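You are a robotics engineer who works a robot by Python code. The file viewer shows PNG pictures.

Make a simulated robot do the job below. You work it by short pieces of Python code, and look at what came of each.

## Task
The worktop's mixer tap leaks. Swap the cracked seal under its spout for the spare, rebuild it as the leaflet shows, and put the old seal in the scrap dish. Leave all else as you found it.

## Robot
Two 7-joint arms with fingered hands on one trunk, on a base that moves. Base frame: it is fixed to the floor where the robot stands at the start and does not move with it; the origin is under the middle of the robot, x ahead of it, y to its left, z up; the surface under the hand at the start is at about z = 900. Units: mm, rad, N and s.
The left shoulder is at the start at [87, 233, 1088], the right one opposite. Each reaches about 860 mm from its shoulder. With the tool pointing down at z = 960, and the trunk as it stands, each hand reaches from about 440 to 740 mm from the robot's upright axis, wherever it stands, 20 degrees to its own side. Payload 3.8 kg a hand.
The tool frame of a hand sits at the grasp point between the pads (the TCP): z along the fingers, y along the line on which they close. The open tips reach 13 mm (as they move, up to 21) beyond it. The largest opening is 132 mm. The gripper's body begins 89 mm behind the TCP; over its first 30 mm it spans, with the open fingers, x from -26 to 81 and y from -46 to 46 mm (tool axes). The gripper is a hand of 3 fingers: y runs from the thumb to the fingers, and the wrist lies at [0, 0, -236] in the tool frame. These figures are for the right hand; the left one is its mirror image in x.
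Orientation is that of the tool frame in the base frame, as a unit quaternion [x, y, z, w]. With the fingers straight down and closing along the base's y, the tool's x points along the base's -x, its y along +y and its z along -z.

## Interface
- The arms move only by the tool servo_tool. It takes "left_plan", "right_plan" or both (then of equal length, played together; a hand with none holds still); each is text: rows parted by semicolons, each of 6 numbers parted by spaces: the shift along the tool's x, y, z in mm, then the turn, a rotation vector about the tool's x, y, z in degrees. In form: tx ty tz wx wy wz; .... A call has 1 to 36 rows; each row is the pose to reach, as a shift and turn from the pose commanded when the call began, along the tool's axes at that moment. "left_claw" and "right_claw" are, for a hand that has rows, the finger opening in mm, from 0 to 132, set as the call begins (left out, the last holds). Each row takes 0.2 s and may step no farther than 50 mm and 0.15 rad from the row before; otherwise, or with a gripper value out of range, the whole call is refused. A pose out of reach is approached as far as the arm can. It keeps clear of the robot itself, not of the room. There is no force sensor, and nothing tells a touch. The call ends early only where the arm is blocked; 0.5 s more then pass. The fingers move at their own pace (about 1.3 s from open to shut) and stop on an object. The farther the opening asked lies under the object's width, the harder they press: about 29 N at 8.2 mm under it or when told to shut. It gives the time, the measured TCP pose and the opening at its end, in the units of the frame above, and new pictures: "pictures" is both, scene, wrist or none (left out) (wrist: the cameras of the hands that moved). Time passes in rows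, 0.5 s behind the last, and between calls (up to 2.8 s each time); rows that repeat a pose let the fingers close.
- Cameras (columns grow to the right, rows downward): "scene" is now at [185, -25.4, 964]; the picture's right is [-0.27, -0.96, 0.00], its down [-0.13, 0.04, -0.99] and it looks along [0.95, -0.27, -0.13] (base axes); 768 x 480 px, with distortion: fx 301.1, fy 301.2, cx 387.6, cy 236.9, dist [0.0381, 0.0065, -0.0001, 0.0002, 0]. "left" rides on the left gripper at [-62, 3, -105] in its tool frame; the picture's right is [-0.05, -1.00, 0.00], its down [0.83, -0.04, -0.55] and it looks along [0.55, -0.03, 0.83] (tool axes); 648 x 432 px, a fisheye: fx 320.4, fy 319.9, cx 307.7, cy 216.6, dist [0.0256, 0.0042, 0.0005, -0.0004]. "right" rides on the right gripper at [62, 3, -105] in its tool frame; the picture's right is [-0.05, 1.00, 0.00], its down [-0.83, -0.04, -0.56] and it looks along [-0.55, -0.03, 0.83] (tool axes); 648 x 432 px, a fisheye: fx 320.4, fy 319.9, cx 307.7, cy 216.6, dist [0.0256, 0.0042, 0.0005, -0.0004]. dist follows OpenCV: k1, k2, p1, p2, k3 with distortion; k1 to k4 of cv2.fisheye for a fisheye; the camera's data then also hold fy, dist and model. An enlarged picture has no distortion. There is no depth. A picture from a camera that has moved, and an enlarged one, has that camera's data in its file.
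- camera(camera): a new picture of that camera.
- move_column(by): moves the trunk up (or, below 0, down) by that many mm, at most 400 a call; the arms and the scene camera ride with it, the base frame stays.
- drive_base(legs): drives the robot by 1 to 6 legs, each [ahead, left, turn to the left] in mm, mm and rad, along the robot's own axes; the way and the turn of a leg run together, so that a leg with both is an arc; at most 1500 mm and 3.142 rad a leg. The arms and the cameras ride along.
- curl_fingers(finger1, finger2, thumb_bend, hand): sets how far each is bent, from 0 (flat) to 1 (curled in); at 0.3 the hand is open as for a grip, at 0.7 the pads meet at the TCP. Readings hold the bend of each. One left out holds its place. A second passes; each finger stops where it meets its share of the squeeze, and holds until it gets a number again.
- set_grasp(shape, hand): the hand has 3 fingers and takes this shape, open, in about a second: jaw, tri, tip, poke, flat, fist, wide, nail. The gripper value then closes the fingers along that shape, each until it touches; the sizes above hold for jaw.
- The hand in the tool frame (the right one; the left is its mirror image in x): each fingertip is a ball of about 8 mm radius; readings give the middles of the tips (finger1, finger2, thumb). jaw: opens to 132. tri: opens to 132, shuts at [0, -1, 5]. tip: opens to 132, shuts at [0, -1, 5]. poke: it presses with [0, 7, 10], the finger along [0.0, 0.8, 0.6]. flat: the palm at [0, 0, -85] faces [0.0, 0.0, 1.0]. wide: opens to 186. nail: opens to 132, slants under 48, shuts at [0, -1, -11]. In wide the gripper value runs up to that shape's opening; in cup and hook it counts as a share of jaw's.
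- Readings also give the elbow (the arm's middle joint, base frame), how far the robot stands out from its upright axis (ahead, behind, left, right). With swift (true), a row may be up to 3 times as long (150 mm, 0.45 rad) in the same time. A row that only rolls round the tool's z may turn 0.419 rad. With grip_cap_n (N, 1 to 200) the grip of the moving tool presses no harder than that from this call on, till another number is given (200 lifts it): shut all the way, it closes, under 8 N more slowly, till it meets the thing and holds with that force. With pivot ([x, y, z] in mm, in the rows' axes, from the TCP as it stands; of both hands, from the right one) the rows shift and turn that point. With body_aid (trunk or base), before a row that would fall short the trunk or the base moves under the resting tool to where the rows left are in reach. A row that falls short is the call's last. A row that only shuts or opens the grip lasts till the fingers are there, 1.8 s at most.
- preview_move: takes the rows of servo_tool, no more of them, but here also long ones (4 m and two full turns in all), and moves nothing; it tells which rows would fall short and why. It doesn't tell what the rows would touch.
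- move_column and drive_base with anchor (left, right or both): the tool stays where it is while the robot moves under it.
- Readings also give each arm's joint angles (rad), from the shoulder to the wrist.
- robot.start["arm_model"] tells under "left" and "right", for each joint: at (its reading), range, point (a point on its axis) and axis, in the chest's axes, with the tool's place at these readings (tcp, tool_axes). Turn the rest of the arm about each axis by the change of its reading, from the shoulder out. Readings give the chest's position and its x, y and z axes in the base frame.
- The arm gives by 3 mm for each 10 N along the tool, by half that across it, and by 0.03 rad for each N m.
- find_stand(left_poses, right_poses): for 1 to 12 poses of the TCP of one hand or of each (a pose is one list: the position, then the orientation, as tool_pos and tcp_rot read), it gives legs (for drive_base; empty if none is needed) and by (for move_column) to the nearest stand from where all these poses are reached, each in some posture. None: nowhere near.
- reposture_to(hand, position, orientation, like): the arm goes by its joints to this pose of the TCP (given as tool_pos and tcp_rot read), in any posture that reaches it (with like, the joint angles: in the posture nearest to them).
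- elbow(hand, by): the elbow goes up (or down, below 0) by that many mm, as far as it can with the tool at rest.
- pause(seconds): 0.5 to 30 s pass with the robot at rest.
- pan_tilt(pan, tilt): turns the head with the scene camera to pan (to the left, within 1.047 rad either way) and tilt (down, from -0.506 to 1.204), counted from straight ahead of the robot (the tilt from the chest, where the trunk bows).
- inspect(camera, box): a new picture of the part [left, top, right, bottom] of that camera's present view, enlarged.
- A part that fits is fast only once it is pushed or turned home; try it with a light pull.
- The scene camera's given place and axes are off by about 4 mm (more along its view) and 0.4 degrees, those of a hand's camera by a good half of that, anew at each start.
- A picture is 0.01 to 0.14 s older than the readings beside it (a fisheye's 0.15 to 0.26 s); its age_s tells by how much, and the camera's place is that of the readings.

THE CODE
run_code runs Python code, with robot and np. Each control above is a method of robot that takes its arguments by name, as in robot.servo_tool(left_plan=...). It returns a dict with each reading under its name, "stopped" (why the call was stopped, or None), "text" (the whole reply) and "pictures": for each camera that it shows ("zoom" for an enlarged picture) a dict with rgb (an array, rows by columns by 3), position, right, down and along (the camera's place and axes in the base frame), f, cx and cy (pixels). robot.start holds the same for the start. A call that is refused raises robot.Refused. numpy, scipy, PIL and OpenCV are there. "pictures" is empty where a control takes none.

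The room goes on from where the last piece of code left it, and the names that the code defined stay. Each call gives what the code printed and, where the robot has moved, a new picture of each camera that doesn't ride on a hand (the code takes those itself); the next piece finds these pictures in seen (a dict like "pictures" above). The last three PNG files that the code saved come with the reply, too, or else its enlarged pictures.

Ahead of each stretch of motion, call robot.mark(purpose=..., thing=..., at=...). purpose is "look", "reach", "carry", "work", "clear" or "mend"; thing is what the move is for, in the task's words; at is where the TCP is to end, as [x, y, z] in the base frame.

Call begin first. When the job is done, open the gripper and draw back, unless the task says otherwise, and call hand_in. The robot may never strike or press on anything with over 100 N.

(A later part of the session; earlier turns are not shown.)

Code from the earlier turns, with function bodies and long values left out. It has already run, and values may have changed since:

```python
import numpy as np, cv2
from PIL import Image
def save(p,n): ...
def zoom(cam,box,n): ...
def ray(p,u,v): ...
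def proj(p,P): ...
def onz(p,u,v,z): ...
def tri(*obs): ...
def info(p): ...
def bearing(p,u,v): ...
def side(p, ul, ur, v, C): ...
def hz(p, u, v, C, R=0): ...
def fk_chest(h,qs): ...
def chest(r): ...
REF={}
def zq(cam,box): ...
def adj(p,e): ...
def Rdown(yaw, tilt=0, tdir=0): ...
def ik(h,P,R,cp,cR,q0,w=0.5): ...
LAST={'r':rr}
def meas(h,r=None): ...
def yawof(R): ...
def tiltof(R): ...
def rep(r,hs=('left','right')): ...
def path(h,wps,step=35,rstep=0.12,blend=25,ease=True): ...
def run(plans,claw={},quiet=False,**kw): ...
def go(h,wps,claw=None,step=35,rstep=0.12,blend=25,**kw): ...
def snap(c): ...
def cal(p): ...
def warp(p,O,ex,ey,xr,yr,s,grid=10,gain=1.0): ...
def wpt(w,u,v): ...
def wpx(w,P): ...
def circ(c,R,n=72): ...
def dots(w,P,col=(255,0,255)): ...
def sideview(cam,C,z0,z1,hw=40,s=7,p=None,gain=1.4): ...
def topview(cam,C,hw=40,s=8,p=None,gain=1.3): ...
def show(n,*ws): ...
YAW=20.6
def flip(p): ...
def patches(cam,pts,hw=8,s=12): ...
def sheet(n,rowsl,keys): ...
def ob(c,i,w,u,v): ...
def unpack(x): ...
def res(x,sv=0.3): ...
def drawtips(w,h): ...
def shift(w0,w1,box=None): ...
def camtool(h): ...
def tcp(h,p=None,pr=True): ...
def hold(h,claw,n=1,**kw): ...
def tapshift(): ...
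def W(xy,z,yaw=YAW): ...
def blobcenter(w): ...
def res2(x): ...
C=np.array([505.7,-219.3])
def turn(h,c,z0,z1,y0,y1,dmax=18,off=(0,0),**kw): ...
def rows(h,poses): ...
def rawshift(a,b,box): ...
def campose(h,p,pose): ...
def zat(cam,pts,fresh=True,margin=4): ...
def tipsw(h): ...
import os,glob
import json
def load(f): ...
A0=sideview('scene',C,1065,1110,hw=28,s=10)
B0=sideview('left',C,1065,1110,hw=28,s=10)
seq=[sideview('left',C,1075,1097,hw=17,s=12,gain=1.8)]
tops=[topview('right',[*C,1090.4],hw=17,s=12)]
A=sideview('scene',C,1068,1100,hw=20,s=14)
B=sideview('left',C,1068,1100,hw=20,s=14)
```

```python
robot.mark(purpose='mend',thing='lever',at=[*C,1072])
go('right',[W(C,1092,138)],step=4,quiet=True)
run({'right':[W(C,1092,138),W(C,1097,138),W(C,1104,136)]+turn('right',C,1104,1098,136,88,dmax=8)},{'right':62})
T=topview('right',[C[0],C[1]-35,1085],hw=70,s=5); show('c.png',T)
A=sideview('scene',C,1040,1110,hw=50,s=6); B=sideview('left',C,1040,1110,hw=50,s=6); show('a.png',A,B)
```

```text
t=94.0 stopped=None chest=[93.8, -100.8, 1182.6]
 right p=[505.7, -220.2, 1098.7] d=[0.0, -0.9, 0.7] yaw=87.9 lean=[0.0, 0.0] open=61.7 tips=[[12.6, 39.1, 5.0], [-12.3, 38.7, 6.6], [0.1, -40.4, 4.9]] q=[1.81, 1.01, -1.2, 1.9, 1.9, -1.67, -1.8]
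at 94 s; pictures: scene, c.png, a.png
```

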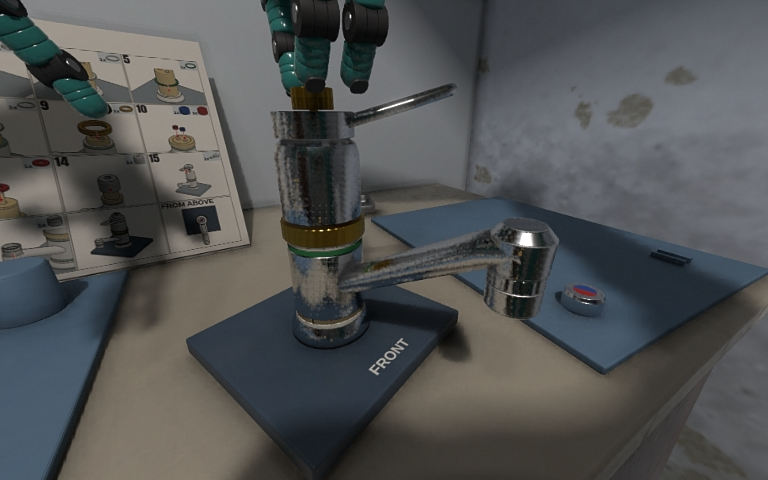

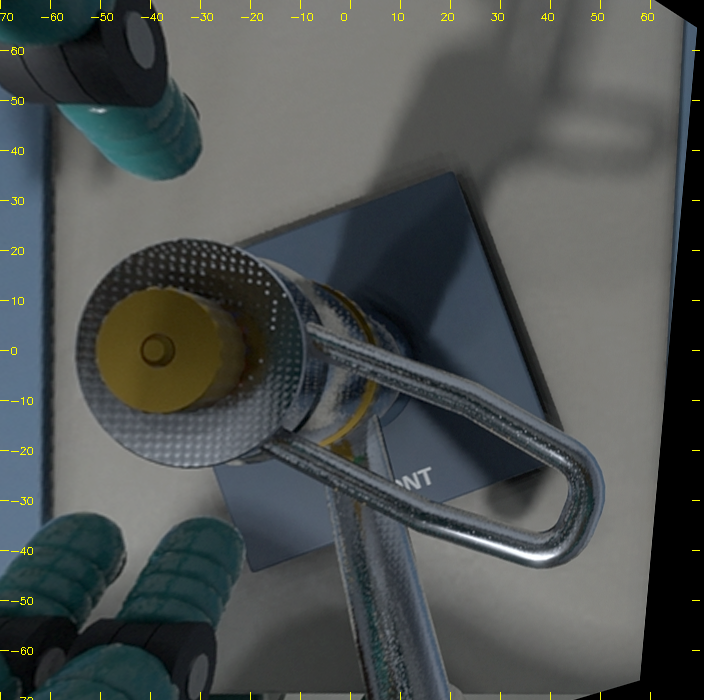

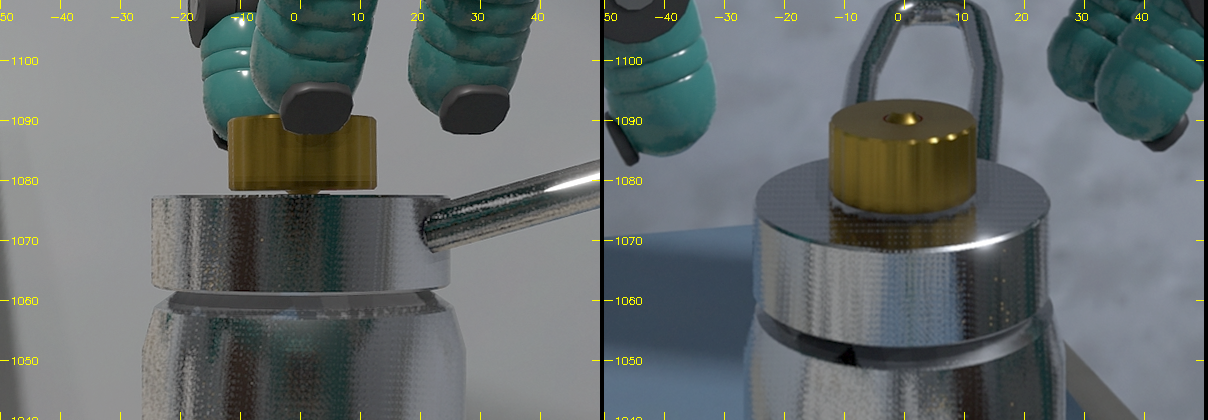

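```python
robot.mark(purpose='mend',thing='lever',at=[*C,1072])
go('right',[W(C,1085,71),W(C,1072,71)],step=12,blend=8,quiet=True)
run({'right':[W(C,1072,71)]*3},{'right':34})
A0=sideview('scene',C,1045,1105,hw=42,s=7); B0=sideview('left',C,1045,1105,hw=42,s=7); show('a.png',A0,B0)
run({'right':turn('right',C,1072,1072,71,YAW,dmax=8)})
A=sideview('scene',C,1045,1105,hw=42,s=7); B=sideview('left',C,1045,1105,hw=42,s=7); show('b.png',A,B)
T=topview('right',[C[0]-30,C[1]-10,1085],hw=70,s=5); show('c.png',T)
```

```text
t=96.8 stopped=None chest=[92.4, -100.3, 1184.3]
 right p=[506.3, -219.2, 1072.4] d=[0.6, 0.1, 0.4] yaw=71.2 lean=[-0.003, -0.002] open=43.0 tips=[[12.0, 29.7, 4.7], [-12.1, 28.9, 5.6], [0.4, -28.3, 3.0]] q=[1.79, 1.01, -1.26, 1.92, 1.86, -1.61, -1.5]
t=98.7 stopped=None chest=[92.4, -100.5, 1184.8]
 right p=[506.2, -219.5, 1072.2] d=[0.5, -0.2, 0.2] yaw=20.7 lean=[-0.002, -0.002] open=43.0 tips=[[12.2, 29.1, 4.7], [-11.8, 28.5, 5.0], [0.4, -28.3, 3.0]] q=[1.83, 1.02, -1.33, 1.92, 1.89, -1.56, -0.64]
at 99 s; pictures: scene, a.png, b.png, c.png
```

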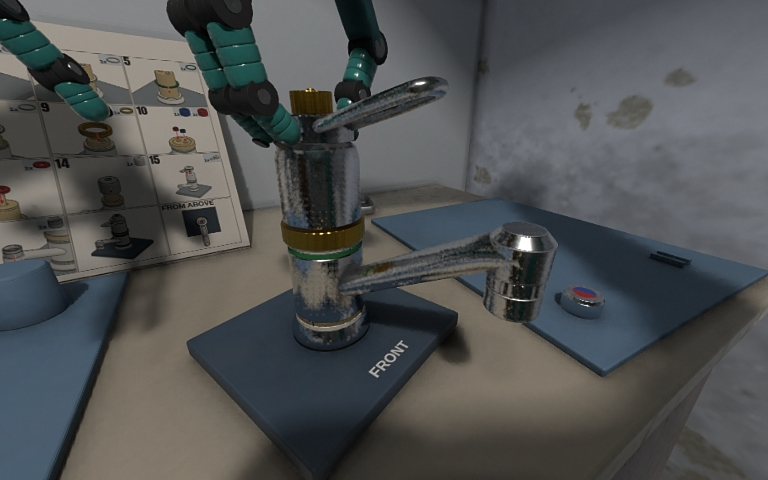

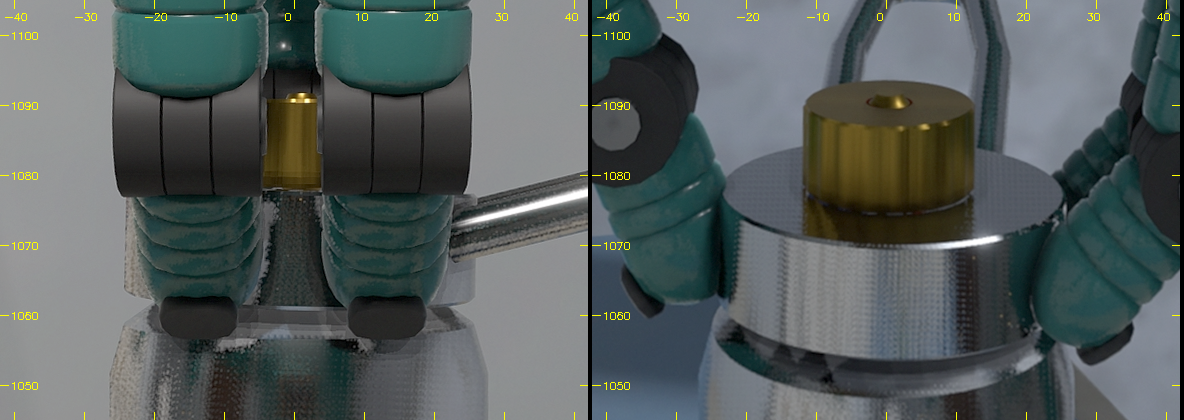

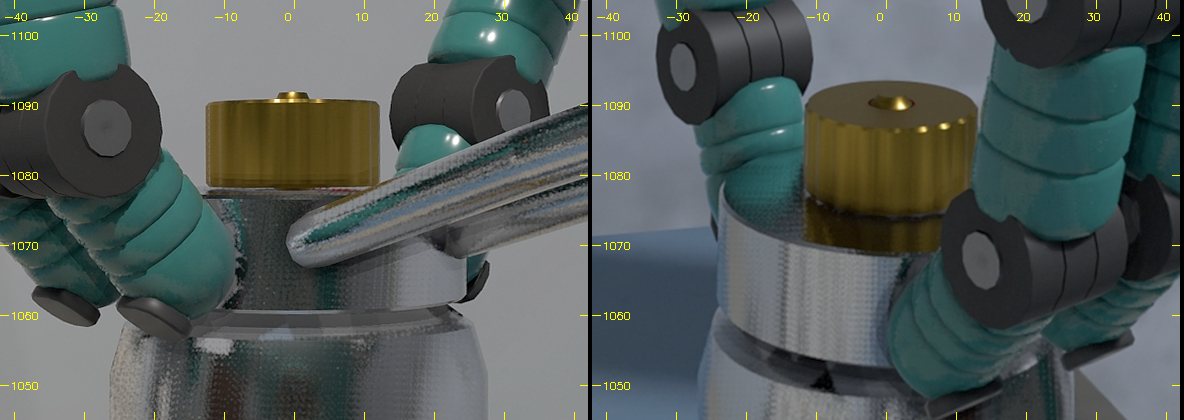

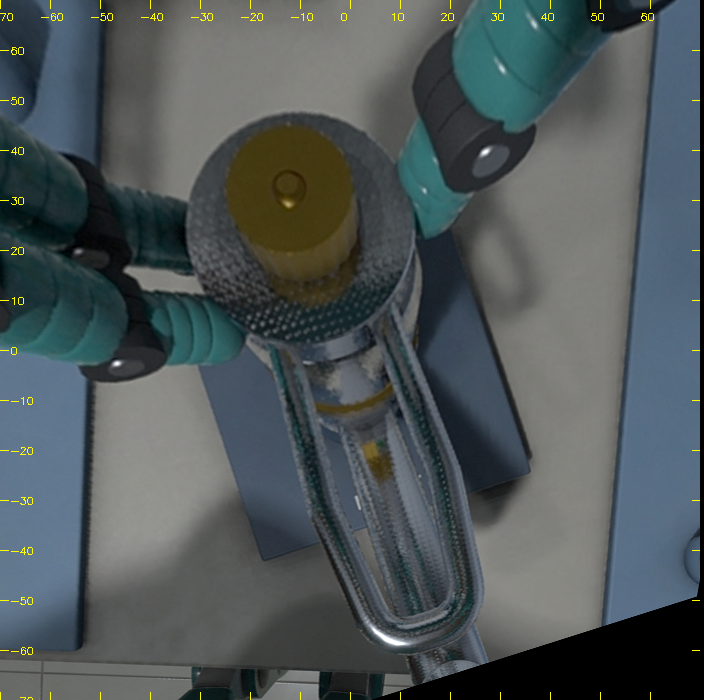

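```python
robot.mark(purpose='work',thing='lever nut',at=[*C,1084])
go('right',[W(C,1081,22)],step=2.5); tapshift()
A0=sideview('scene',C,1045,1115,hw=42,s=7); B0=sideview('left',C,1045,1115,hw=42,s=7); show('a.png',A0,B0)
```

```text
t=100.0 stopped=None chest=[95.6, -101.4, 1183.2]
 right p=[506.4, -220.1, 1074.5] d=[0.7, -0.8, -6.5] yaw=22.1 lean=[-0.002, 0.002] open=42.5 tips=[[12.2, 29.1, 4.7], [-11.8, 28.5, 5.0], [-0.2, -28.6, 2.9]] q=[1.86, 1.03, -1.34, 1.93, 1.91, -1.56, -0.66]
  tap shift scene [0.07000000029802322, 0.05999999865889549, 0.981]
  tap shift left [0.8100000023841858, -1.0700000524520874, 0.992]
at 100 s; pictures: scene, a.png
```

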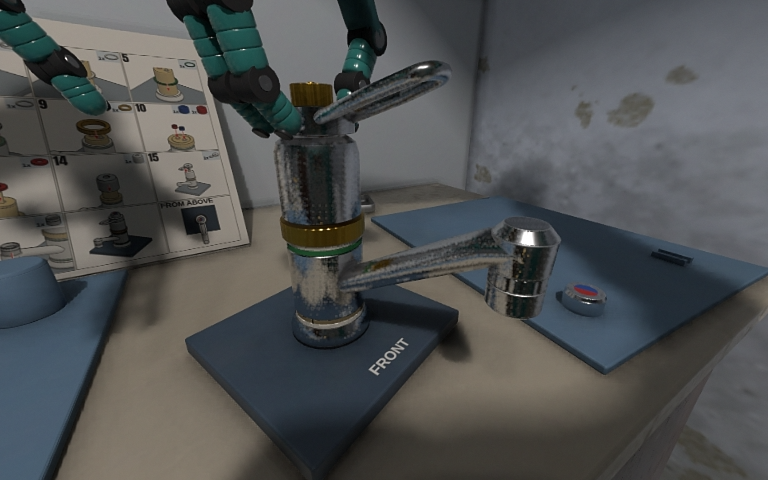

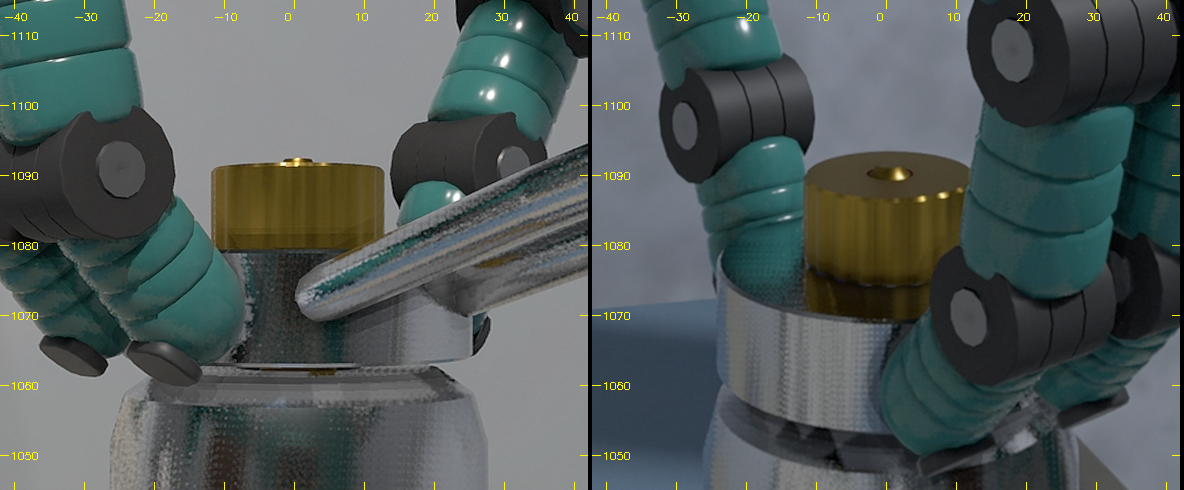

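```python
a=[sideview('scene',C,972,1030,hw=33,s=9,p=q,gain=1.8) for q in (REF['A2'],None)]; show('a.png',*a)
b=[sideview('left',C,972,1030,hw=33,s=9,p=q,gain=1.8) for q in (REF['B2'],None)]; show('b.png',*b)
a=[sideview('scene',C,1040,1095,hw=33,s=9,p=q,gain=1.8) for q in (REF['A1'],None)]; show('c.png',*a)
```

```text
at 100 s; pictures: a.png, b.png, c.png
```

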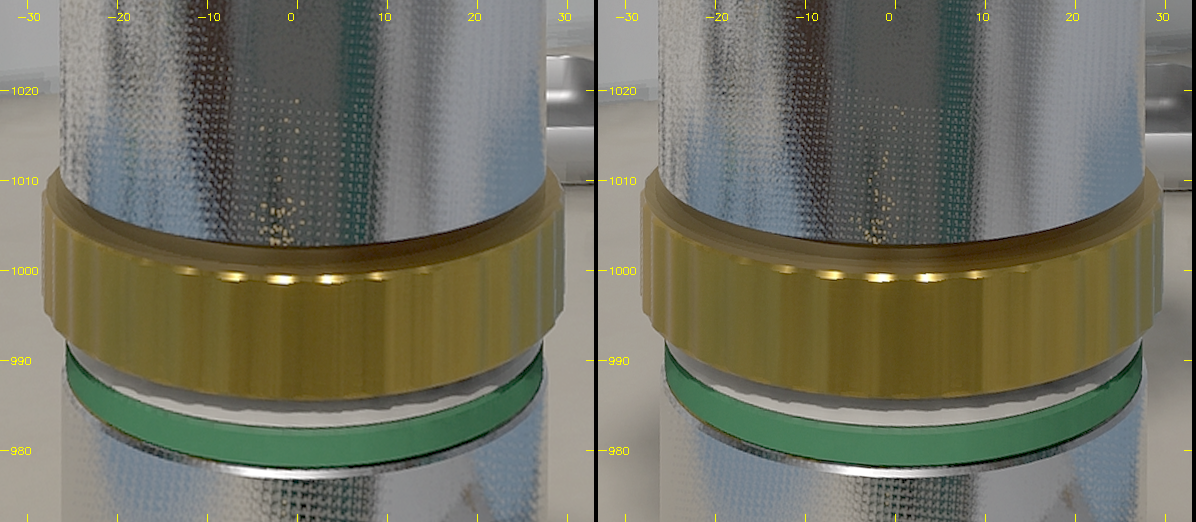

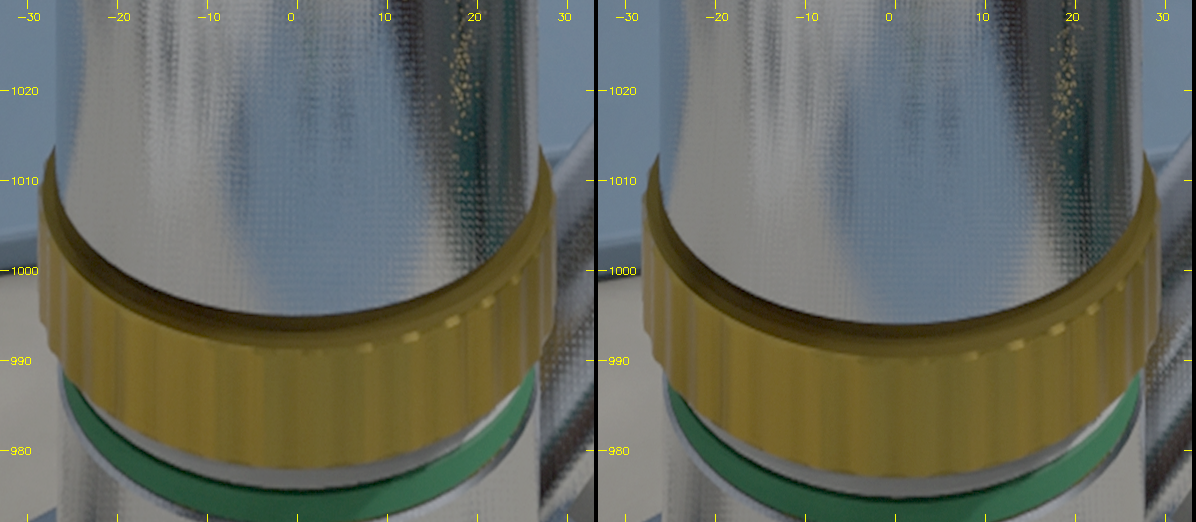

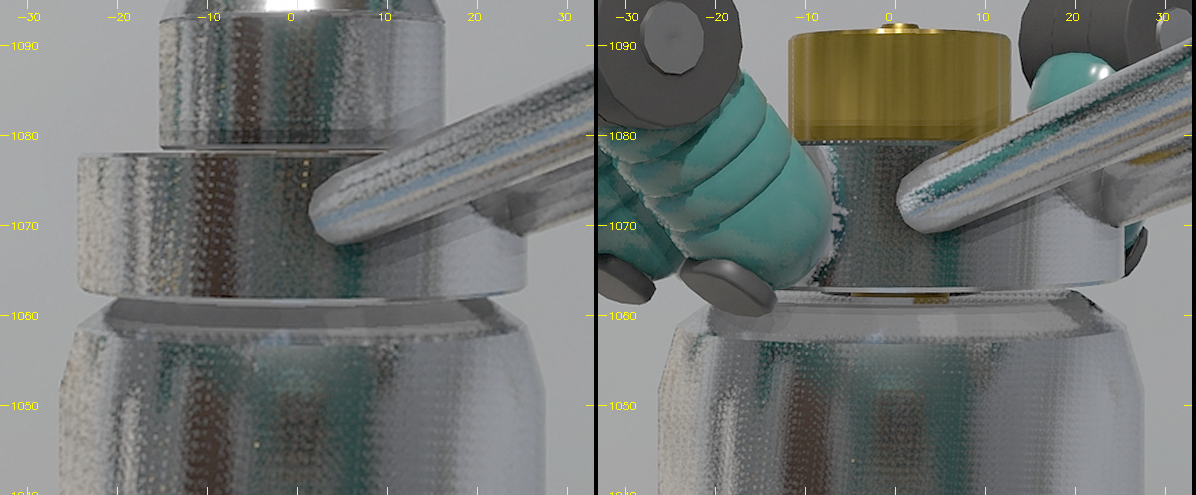

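```python
robot.mark(purpose='work',thing='lever nut',at=[*C,1084.5])
go('right',[W(C,1084.5,22)],step=1.2); tapshift()
A0=sideview('scene',C,1045,1115,hw=42,s=7); B0=sideview('left',C,1045,1115,hw=42,s=7); show('a.png',A0,B0)
```

```text
t=101.1 stopped=None chest=[95.8, -101.2, 1183.3]
 right p=[507.7, -220.8, 1077.3] d=[2.0, -1.5, -7.2] yaw=22.1 lean=[0.002, 0.002] open=41.8 tips=[[13.3, 29.9, 5.0], [-11.8, 28.5, 5.0], [0.1, -28.4, 3.1]] q=[1.87, 1.03, -1.34, 1.92, 1.91, -1.56, -0.67]
  tap shift scene [0.009999999776482582, -0.05999999865889549, 0.982]
  tap shift left [1.2400000095367432, -0.46000000834465027, 0.994]
at 101 s; pictures: scene, a.png
```

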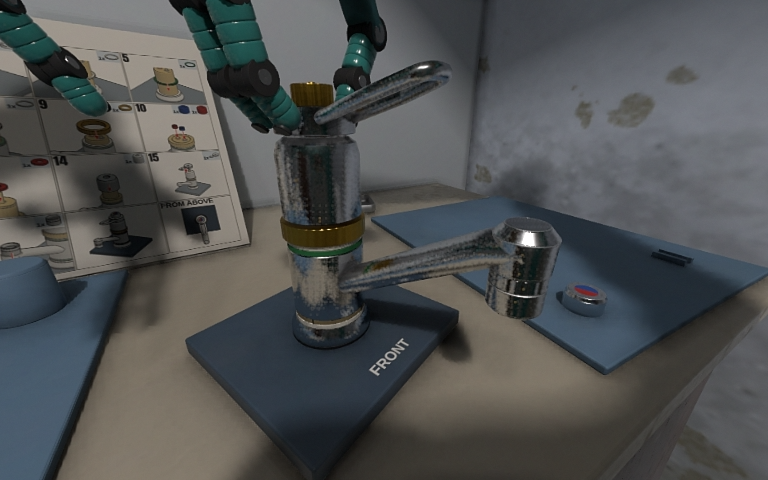

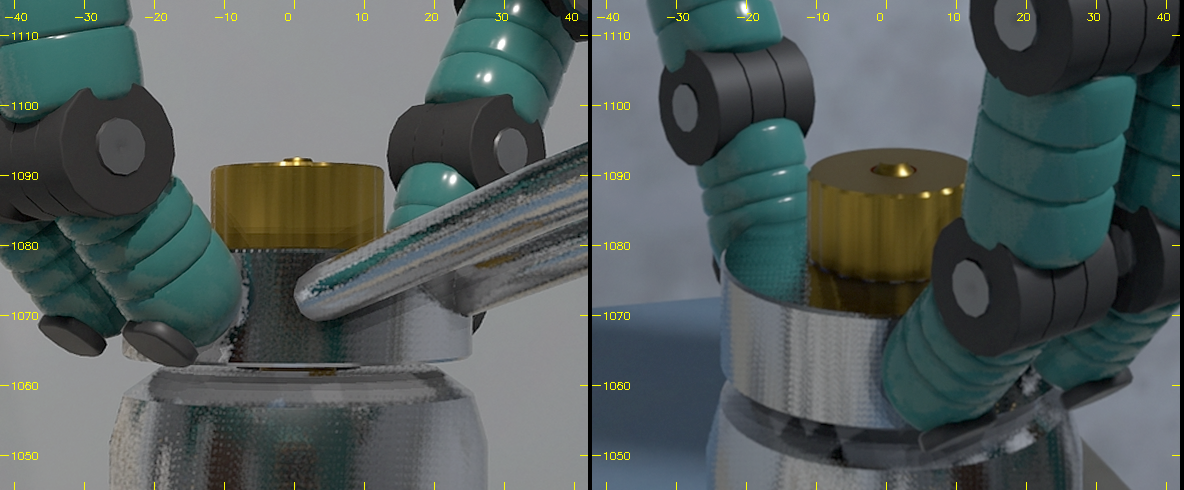

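```python
robot.mark(purpose='mend',thing='lever',at=[*C,1075])
go('right',[W(C,1075.3,22)],step=4)
nm=sorted({f.rsplit('.',1)[0] for f in os.listdir('pics')},key=lambda s:int(s.split('_')[0]))
sel=[]
for n in nm:
    if int(n.split('_')[0])>245 and 'zoom' in n:
        d=json.load(open('pics/'+n+'.json'))
        if 1150<d['position'][2]<1215 and np.hypot(d['position'][0]-C[0],d['position'][1]-C[1])<80:
            q=load(n); q['cam']='right'; sel.append((n,q))
ims=[]
for n,q in sel:
    w=topview('right',[*C,1091.5],hw=7,s=21,p=q,gain=1.5); im=w['raw'].copy(); cv2.putText(im,n[:3]+' f%d'%q['f'],(4,14),0,0.5,(255,0,0),1); ims.append(im)
while len(ims)%4: ims.append(ims[0]*0)
Image.fromarray(np.vstack([np.hstack(ims[i:i+4]) for i in range(0,len(ims),4)])).save('a.png')
```

```text
t=102.3 stopped=None chest=[94.8, -100.1, 1184.2]
 right p=[507.0, -220.3, 1074.4] d=[1.3, -1.0, -0.9] yaw=22.0 lean=[-0.001, 0.006] open=41.5 tips=[[13.3, 29.9, 5.0], [-11.8, 28.5, 5.0], [0.1, -28.4, 3.1]] q=[1.86, 1.03, -1.34, 1.92, 1.9, -1.56, -0.67]
at 102 s; pictures: scene, a.png
```

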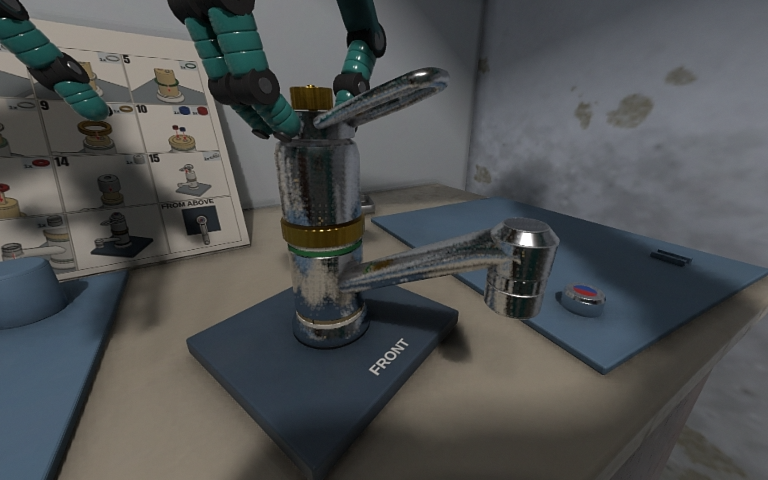

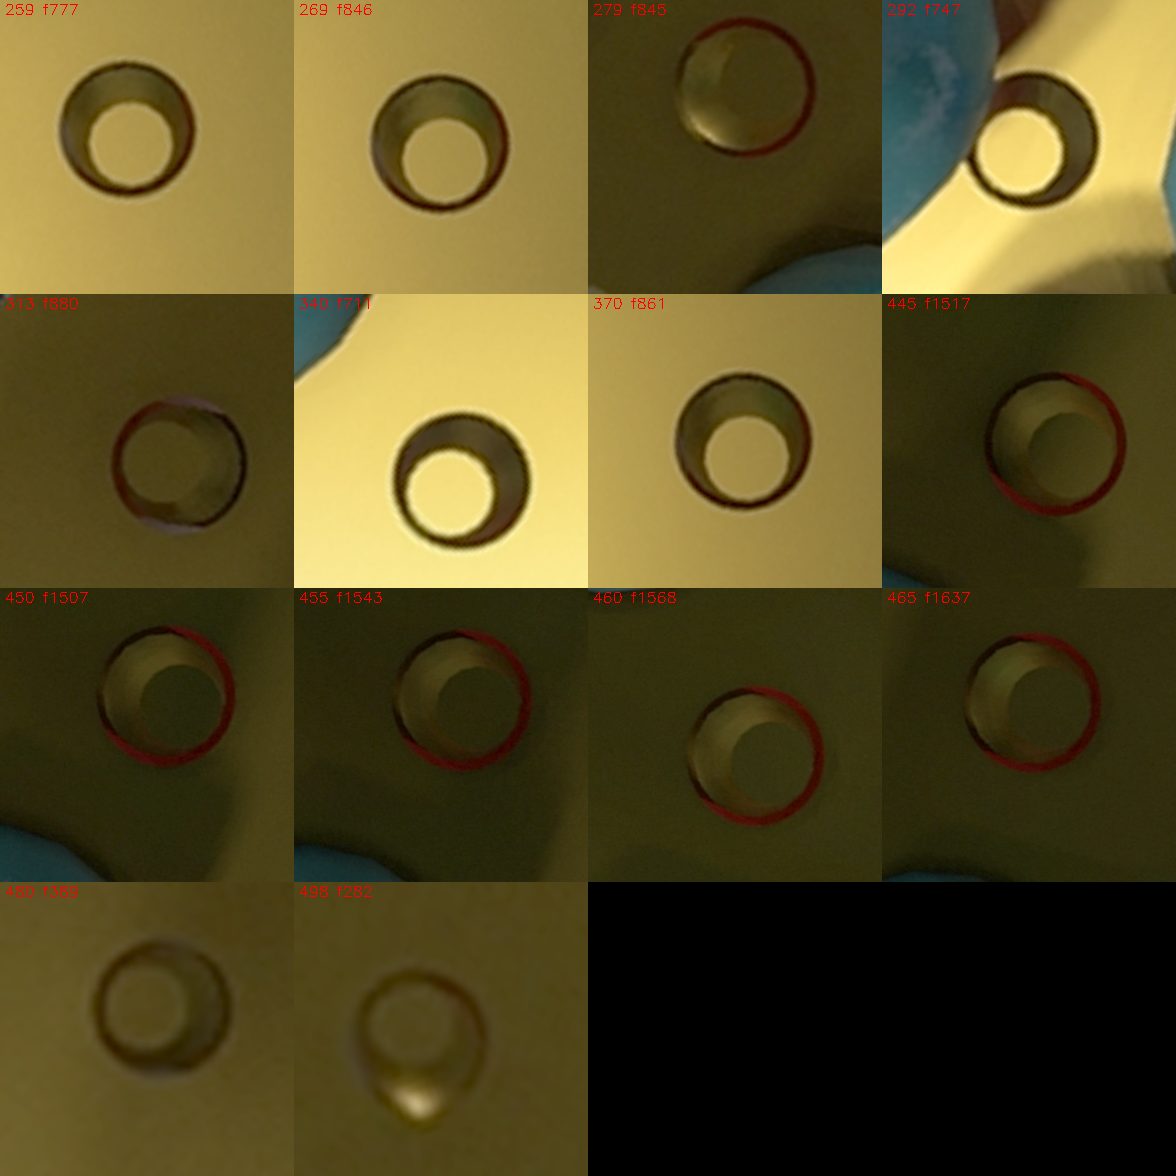

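```python
from scipy.ndimage import map_coordinates, gaussian_filter1d
def edge_fft(im,c,r0,sign,s,win=0.25,N=360):
    c=np.array(c,float)
    for it in range(5):
        th=np.linspace(0,2*np.pi,N,endpoint=False); rr_=np.linspace(r0-win,r0+win,41)*s
        P=map_coordinates(im,[c[1]-np.outer(np.sin(th),rr_),c[0]+np.outer(np.cos(th),rr_)],order=1)
        g=np.clip(sign*np.gradient(gaussian_filter1d(P,1.5,axis=1),axis=1),0,None)**2; wt=g.sum(1); e=(g*rr_).sum(1)/np.maximum(wt,1e-9)/s
        w_=np.clip(wt/np.percentile(wt,60),0,1); Am=np.stack([np.ones(N),np.cos(th),np.sin(th),np.cos(2*th),np.sin(2*th)],1)
        k=np.linalg.lstsq(Am*w_[:,None],e*w_,rcond=None)[0]; c+=np.array([k[1],-k[2]])*s; r0=k[0]
    d=e-gaussian_filter1d(e,8,mode='wrap'); F=np.fft.rfft(d*w_)/w_.sum()*2
    return F,c,r0
D=dict(sel)
cent={'445':((1056-882,444-294),(1071-882,456-294)),'450':((166,697-588),(181,707-588)),'455':((463-294,699-588),(479-294,708-588)),'460':((755-588,755-588),(773-588,763-588)),'465':((1032-882,702-588),(1050-882,708-588)),'269':((440-294,144),(445-294,161)),'370':((743-588,441-294),(747-588,459-294)),'259':((128,129),(131,145))}
for k,(ch,ct) in cent.items():
    w=topview('right',[*C,1091.5],hw=7,s=21,p=D[k+'_zoom'],gain=1); G=w['raw'][...,1].astype(float)
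    o=k
    for nme,c,r0,sg in (('hole',ch,3.25,1),('stem',ch,2.9,-1)):
        F,c2,r=edge_fft(G,c,r0,sg,21,win=0.2); a=np.abs(F); top=np.argsort(-a[10:60])[:3]+10
        o+=' | %s r=%.2f '%(nme,r)+' '.join('%d:%.4f@%.1f'%(n,a[n],np.degrees(-np.angle(F[n]))/n%(360/n)) for n in top)
    print(o)
```

```text
445 | hole r=3.41 18:0.0039@14.3 15:0.0035@0.4 20:0.0034@1.7 | stem r=2.97 16:0.0219@13.2 15:0.0101@11.6 32:0.0058@1.3
450 | hole r=3.32 21:0.0085@7.9 18:0.0058@15.7 37:0.0044@1.3 | stem r=2.89 16:0.0199@16.7 14:0.0067@25.4 21:0.0065@9.7
455 | hole r=3.34 25:0.0076@9.2 20:0.0062@9.4 27:0.0056@4.0 | stem r=2.89 16:0.0178@20.9 15:0.0065@16.1 13:0.0062@27.2
460 | hole r=3.30 14:0.0046@1.4 20:0.0041@13.6 21:0.0039@9.2 | stem r=2.87 16:0.0142@3.9 14:0.0063@12.9 33:0.0050@6.2
465 | hole r=3.31 15:0.0054@17.6 23:0.0050@1.7 12:0.0039@27.9 | stem r=2.87 16:0.0151@9.7 32:0.0073@9.8 20:0.0068@13.4
269 | hole r=3.30 22:0.0027@7.4 18:0.0027@9.3 16:0.0027@20.6 | stem r=2.92 16:0.0119@19.4 12:0.0112@2.6 13:0.0091@26.1
370 | hole r=3.27 17:0.0030@16.2 34:0.0027@1.2 30:0.0023@11.8 | stem r=2.89 16:0.0118@7.0 12:0.0090@27.6 21:0.0090@16.3
259 | hole r=3.24 16:0.0028@0.1 17:0.0026@6.8 21:0.0026@15.6 | stem r=2.87 12:0.0112@1.5 14:0.0084@15.9 23:0.0078@11.0
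at 102 s; pictures: none, as the robot has not moved
```

```python
a=[sideview('scene',C,1052,1097,hw=33,s=9,p=q,gain=1.8) for q in (REF['nut'][0],None)]; show('a.png',*a)
b=[sideview('left',C,1052,1097,hw=33,s=9,p=q,gain=1.8) for q in (REF['nut'][1],None)]; show('b.png',*b)
# leaflet pictures from the first stand, straightened by enlargement
p0=load([n for n in nm if 'zoom' in n][3]); Image.fromarray(p0['rgb'][40:260,130:400]).resize((1080,880),Image.LANCZOS).save('c.png')
```

```text
at 102 s; pictures: a.png, b.png, c.png
```

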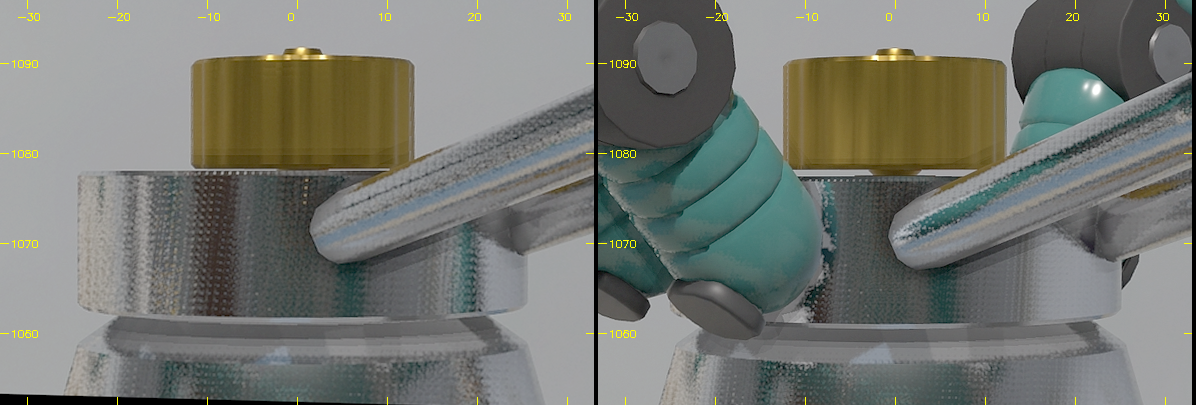

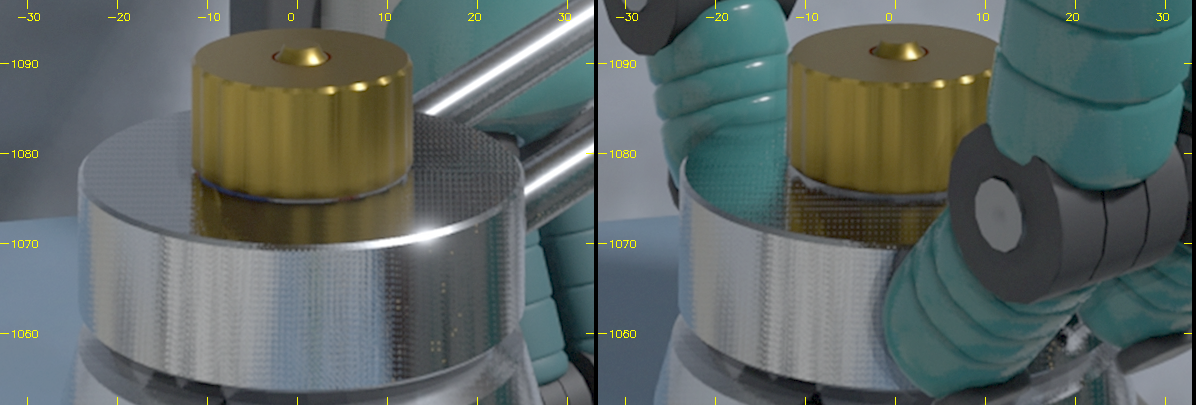

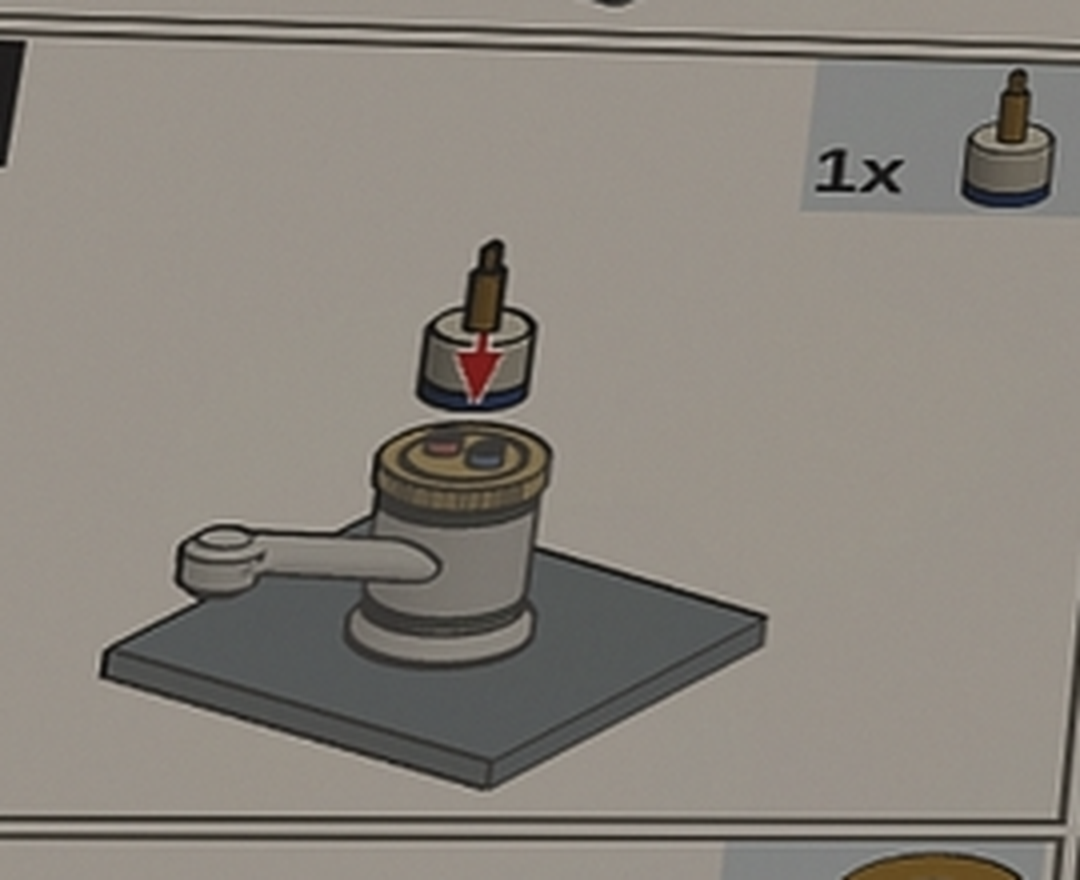

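```python
def stemphase(p=None,zt=1091.5,guess=None):
    w=topview('right',[*C,zt],hw=9,s=21,p=p,gain=1); G=w['raw'][...,1].astype(float); Gs=cv2.GaussianBlur(G,(0,0),1.5)
    yy,xx=np.mgrid[-80:81,-80:81]; rr_=np.hypot(xx,yy)/21; K=-np.exp(-((rr_-3.1)/0.12)**2)+0.5*np.exp(-((rr_-3.55)/0.12)**2)+0.5*np.exp(-((rr_-2.65)/0.12)**2)
    M=cv2.matchTemplate(np.log(Gs+10).astype(np.float32),(K-K.mean()).astype(np.float32),cv2.TM_CCOEFF_NORMED); _,mx,_,loc=cv2.minMaxLoc(M); c=np.array(loc)+80
    F,c2,r=edge_fft(G,c,2.9,-1,21,win=0.2); print('  stem: match %.2f amp %.4f phase %.1f'%(mx,abs(F[16]),np.degrees(-np.angle(F[16]))/16%22.5),'at',(wpt(w,*c2)[:2]-C).round(1)); return w
robot.mark(purpose='mend',thing='lever nut',at=[*C,1090])
run({'right':turn('right',C,1075.3,1075,22,23.5,dmax=8)},quiet=True)
hold('right',58,n=2,quiet=True)
go('right',[W(C,1108,23.5)],step=18,quiet=True)
run({'right':turn('right',C,1108,1101,23.5,-160,dmax=23)},{'right':24},quiet=True)
run({'right':[W(C,1096,-160),W(C,1092.5,-160),W(C,1090.3,-160)]},{'right':23})
run({'right':[W(C,1090.3,-160)]*3},{'right':8}); stemphase()
A0=sideview('scene',C,1068,1100,hw=20,s=14)
OFF=(0,4.5)
run({'right':turn('right',C,1090.3,1090.3,-160,-159.9,off=OFF)}); stemphase(); tapshift()
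A=sideview('scene',C,1068,1100,hw=20,s=14); show('a.png',A0,A)
run({'right':turn('right',C,1090.3,1090.3,-159.9,-150,off=OFF,dmax=5)}); w=stemphase()
A=sideview('scene',C,1068,1100,hw=20,s=14); B=sideview('left',C,1068,1100,hw=20,s=14); show('b.png',A,B); show('c.png',w)
```

```text
t=108.9 stopped=None chest=[95.0, -100.2, 1184.0]
 right p=[505.8, -218.4, 1091.0] d=[0.1, 0.9, 0.7] yaw=-159.9 lean=[0.002, 0.0] open=24.3 tips=[[12.3, 19.7, 5.9], [-11.7, 19.6, 4.6], [0.1, -21.4, 3.7]] q=[2.2, 1.04, -1.75, 1.91, 2.1, -1.34, 2.39]
t=110.2 stopped=None chest=[95.0, -100.1, 1183.9]
 right p=[505.5, -218.5, 1090.8] d=[-0.2, 0.8, 0.5] yaw=-159.8 lean=[0.0, 0.0] open=15.4 tips=[[11.8, 14.9, 5.2], [-12.1, 15.8, 4.9], [0.0, -16.2, 3.0]] q=[2.2, 1.04, -1.75, 1.91, 2.1, -1.34, 2.39]
  stem: match 0.64 amp 0.0171 phase 20.8 at [-0.6 -2.6]
t=111.1 stopped=None chest=[93.9, -100.9, 1184.3]
 right p=[504.8, -215.9, 1089.6] d=[0.6, -0.8, -0.7] yaw=-160.0 lean=[-0.001, -0.004] open=15.5 tips=[[12.3, 14.2, 4.6], [-12.1, 14.9, 5.1], [-0.6, -15.9, 4.2]] q=[2.21, 1.03, -1.75, 1.91, 2.1, -1.34, 2.4]
  stem: match 0.57 amp 0.0163 phase 20.0 at [-2.   1.7]
  tap shift scene [-0.029999999329447746, -0.009999999776482582, 0.983]
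  tap shift left [0.2800000011920929, -0.3199999928474426, 0.994]
t=112.1 stopped=None chest=[94.2, -100.7, 1184.2]
 right p=[504.3, -216.3, 1090.1] d=[0.9, -0.9, -0.2] yaw=-150.0 lean=[0.001, -0.002] open=15.6 tips=[[12.3, 14.2, 4.6], [-12.1, 14.9, 5.1], [-0.3, -16.2, 2.8]] q=[2.18, 1.04, -1.71, 1.92, 2.08, -1.36, 2.23]
  stem: match 0.61 amp 0.0173 phase 6.6 at [-2.1  1.4]
at 112 s; pictures: scene, a.png, b.png, c.png
```

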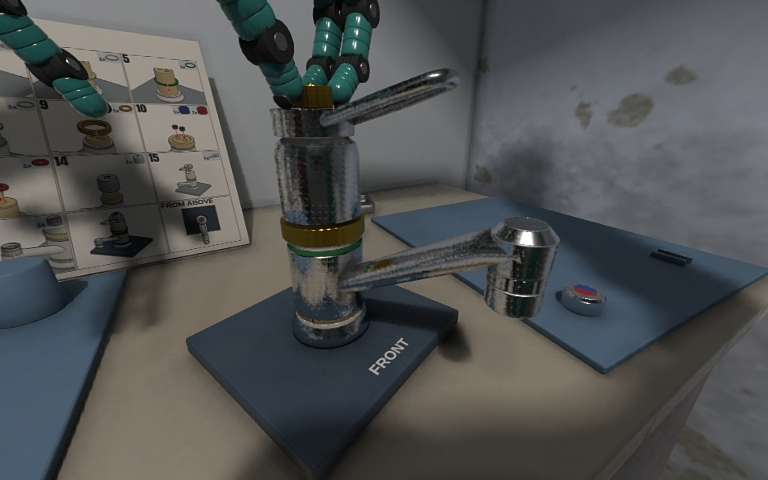

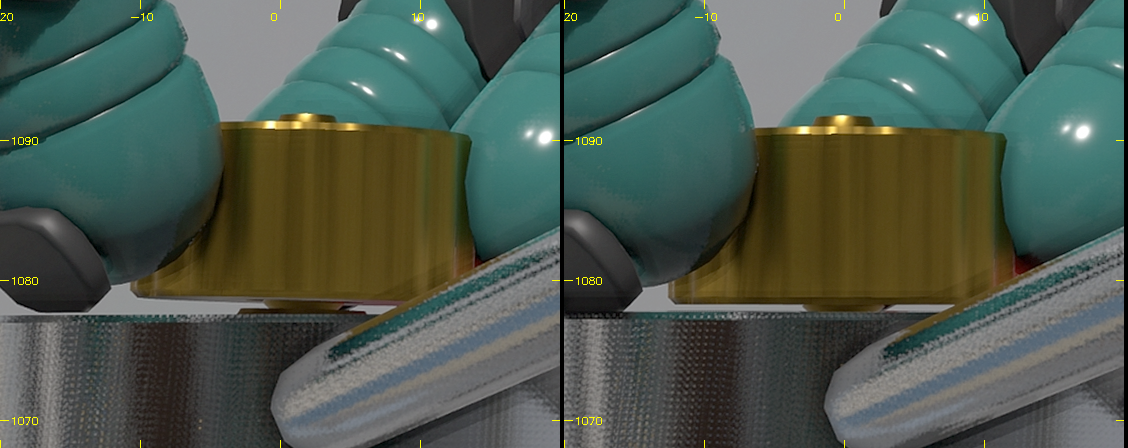

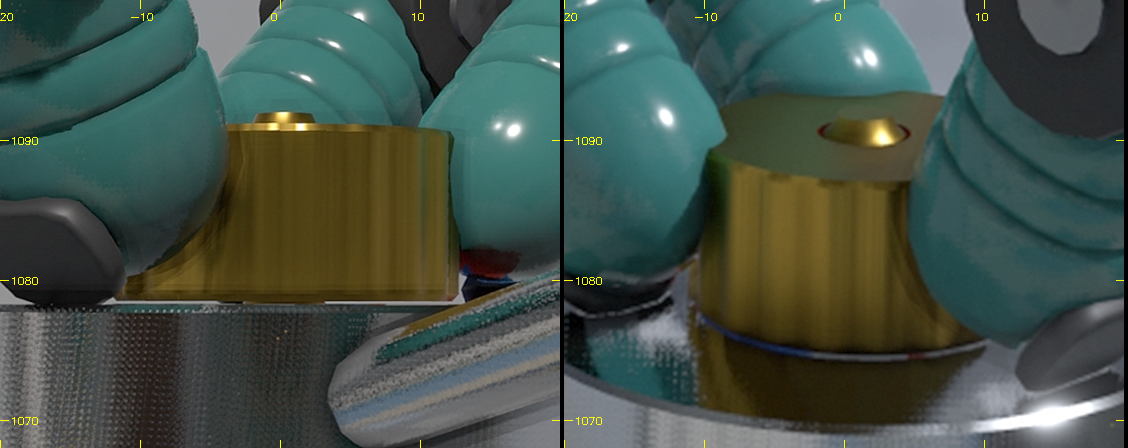

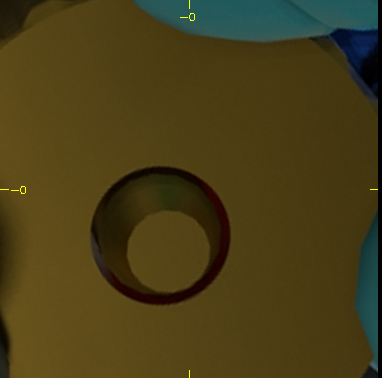

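```python
OFF=(0,3.6)
robot.mark(purpose='mend',thing='lever',at=[*C,1090.6])
run({'right':turn('right',C,1090.6,1090.6,-150,-158,off=OFF,dmax=5)}); stemphase()
A=sideview('scene',C,1060,1100,hw=30,s=10); show('b.png',A)
def planeview(cam,az,vo,xr=(-30,120),zr=(1055,1125),s=6):
    u=np.array([np.cos(np.radians(az)),np.sin(np.radians(az)),0]); v=np.array([u[1],-u[0],0]); O=np.r_[C,0]+vo*v
    p=zat(cam,[O+a*u+[0,0,z] for a in xr for z in zr]); w=warp(cal(p),O,u,[0,0,1],xr,zr,s,gain=1.4); w['src']=p; return w
Pv=planeview('left',200.6,11); Ps=planeview('scene',200.6,11); Image.fromarray(np.vstack([Pv['im'],Ps['im']])).save('a.png')
Tt=topview('right',[C[0]-55,C[1]-20,1095],hw=55,s=6); show('c.png',Tt)
```

```text
t=113.0 stopped=None chest=[93.8, -100.7, 1184.3]
 right p=[504.8, -216.2, 1089.7] d=[0.4, -0.2, -0.9] yaw=-157.9 lean=[0.004, -0.001] open=15.7 tips=[[12.3, 14.2, 4.6], [-12.1, 14.9, 5.1], [-0.3, -16.2, 2.8]] q=[2.19, 1.04, -1.73, 1.92, 2.09, -1.35, 2.37]
  stem: match 0.58 amp 0.0160 phase 21.9 at [-1.7  0.9]
at 113 s; pictures: scene, b.png, a.png, c.png
```

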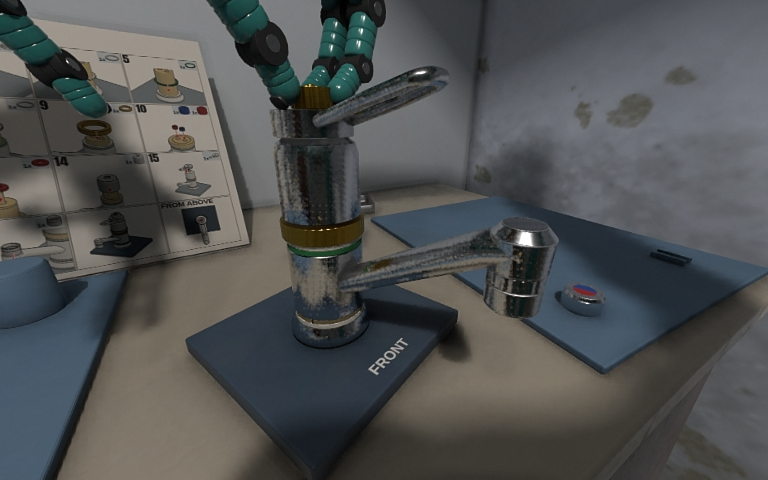

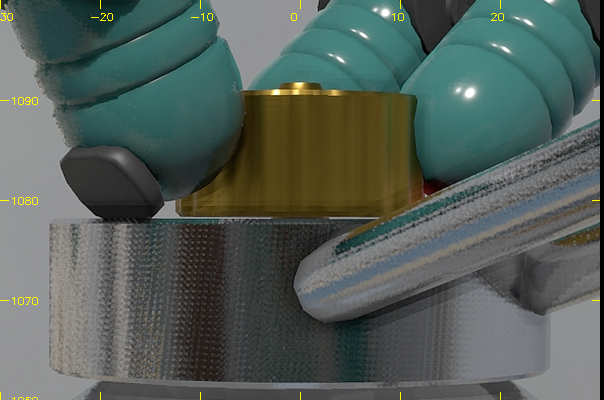

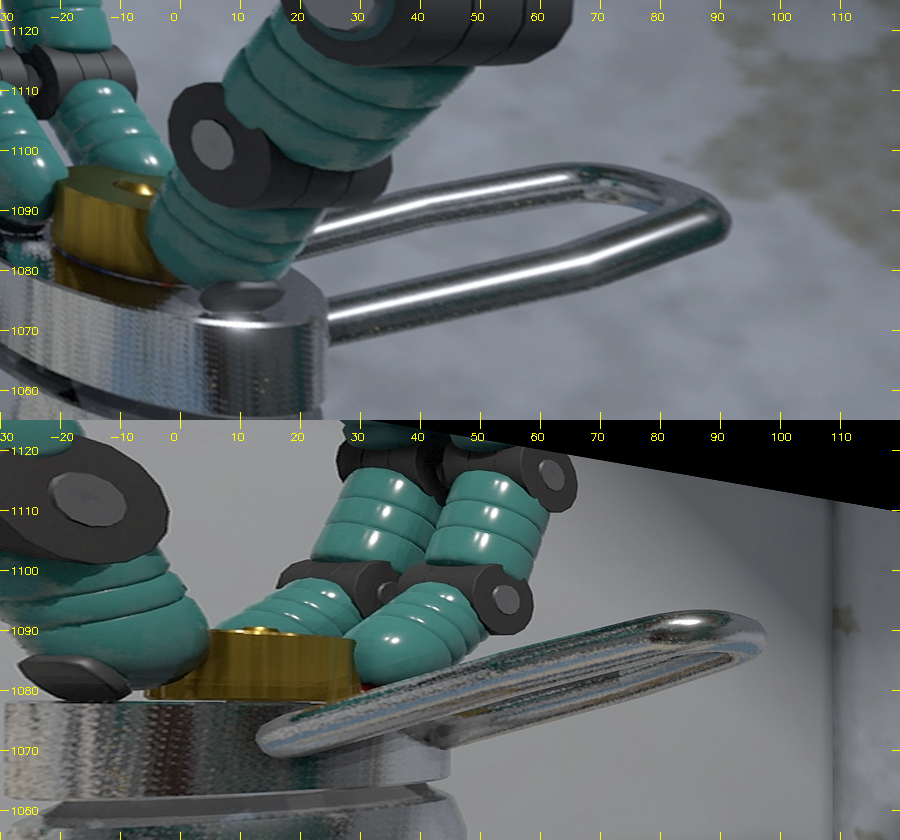

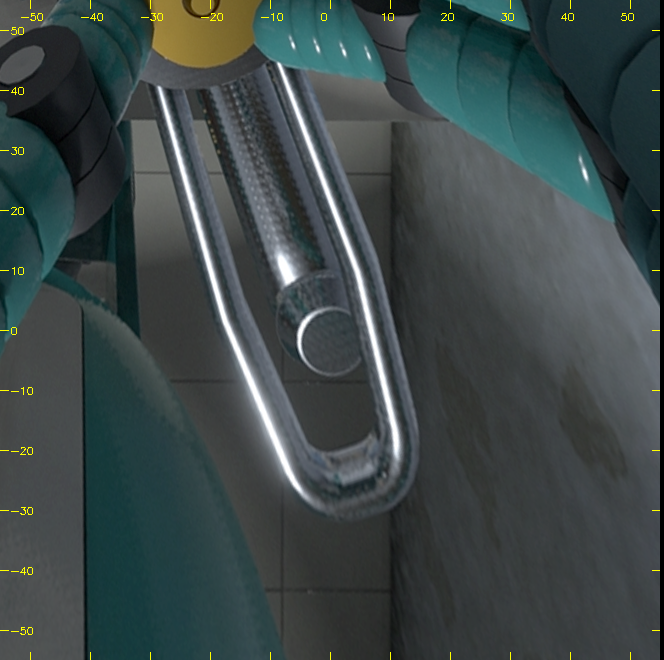

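```python
Rn=snap('right'); Ln=snap('left')
Image.fromarray(np.hstack([flip(Rn),flip(Ln)])).save('a.png')
cp,cR=chest(LAST['r'])
U=np.array([np.cos(np.radians(200)),np.sin(np.radians(200)),0]); Vv=np.array([U[1],-U[0],0])
def uvz(u,v,z): return np.r_[C,0]+u*U+v*Vv+[0,0,z]
def plan_to(h,wps,**k):
    ps=path(h,wps,**k); return ps,robot.preview_move(**{h+'_plan':rows(h,ps)})['text']
for yaw,tilt,td in [(70,35,340),(70,25,340),(60,25,330),(70,15,340)]:
    Rl=Rdown(yaw,tilt,td); Pt=uvz(79,-24,1086)-Rl@np.array([0,-39.5,4.7])
    q,e,el=ik('left',Pt,Rl,cp,cR,LAST['r']['left_joint angles']); print(yaw,tilt,td,Pt.round(),q.round(2),round(e,1),el.round())
    ps,t=plan_to('left',[(uvz(30,120,1130),Rdown(yaw,12,td)),(Pt+[0,0,35],Rl),(Pt,Rl)]); print(len(ps),t)
print(LAST['r']['right_elbow'])
```

```text
70 35 340 [ 407. -257. 1067.] [ 2.28  0.3  -1.46  2.04 -1.77  1.33  1.97] 0.0 [ 399.   40. 1373.]
10 every row is in reach
left fingertips at the last pose, as now bent (base frame): [[358.0, -224.0, 1021.0], [349.0, -247.0, 1021.0], [468.0, -277.0, 1107.0]]
70 25 340 [ 404. -256. 1074.] [ 2.26  0.33 -1.43  1.93 -1.55  1.29  1.78] 0.0 [ 402.   50. 1373.]
10 every row is in reach
left fingertips at the last pose, as now bent (base frame): [[348.0, -221.0, 1038.0], [340.0, -243.0, 1038.0], [471.0, -278.0, 1102.0]]
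60 25 330 [ 407. -250. 1074.] [ 2.21  0.39 -1.41  1.98 -1.59  1.25  1.61] 0.0 [ 413.   74. 1365.]
10 every row is in reach
left fingertips at the last pose, as now bent (base frame): [[358.0, -205.0, 1038.0], [346.0, -226.0, 1038.0], [468.0, -283.0, 1102.0]]
70 15 340 [ 403. -255. 1080.] [ 2.26  0.33 -1.42  1.79 -1.34  1.3   1.58] 0.0 [ 403.   52. 1372.]
10 every row is in reach
left fingertips at the last pose, as now bent (base frame): [[342.0, -218.0, 1056.0], [334.0, -241.0, 1056.0], [473.0, -279.0, 1096.0]]
[373.4, -479.4, 1379.7]
at 113 s; pictures: scene, a.png
```

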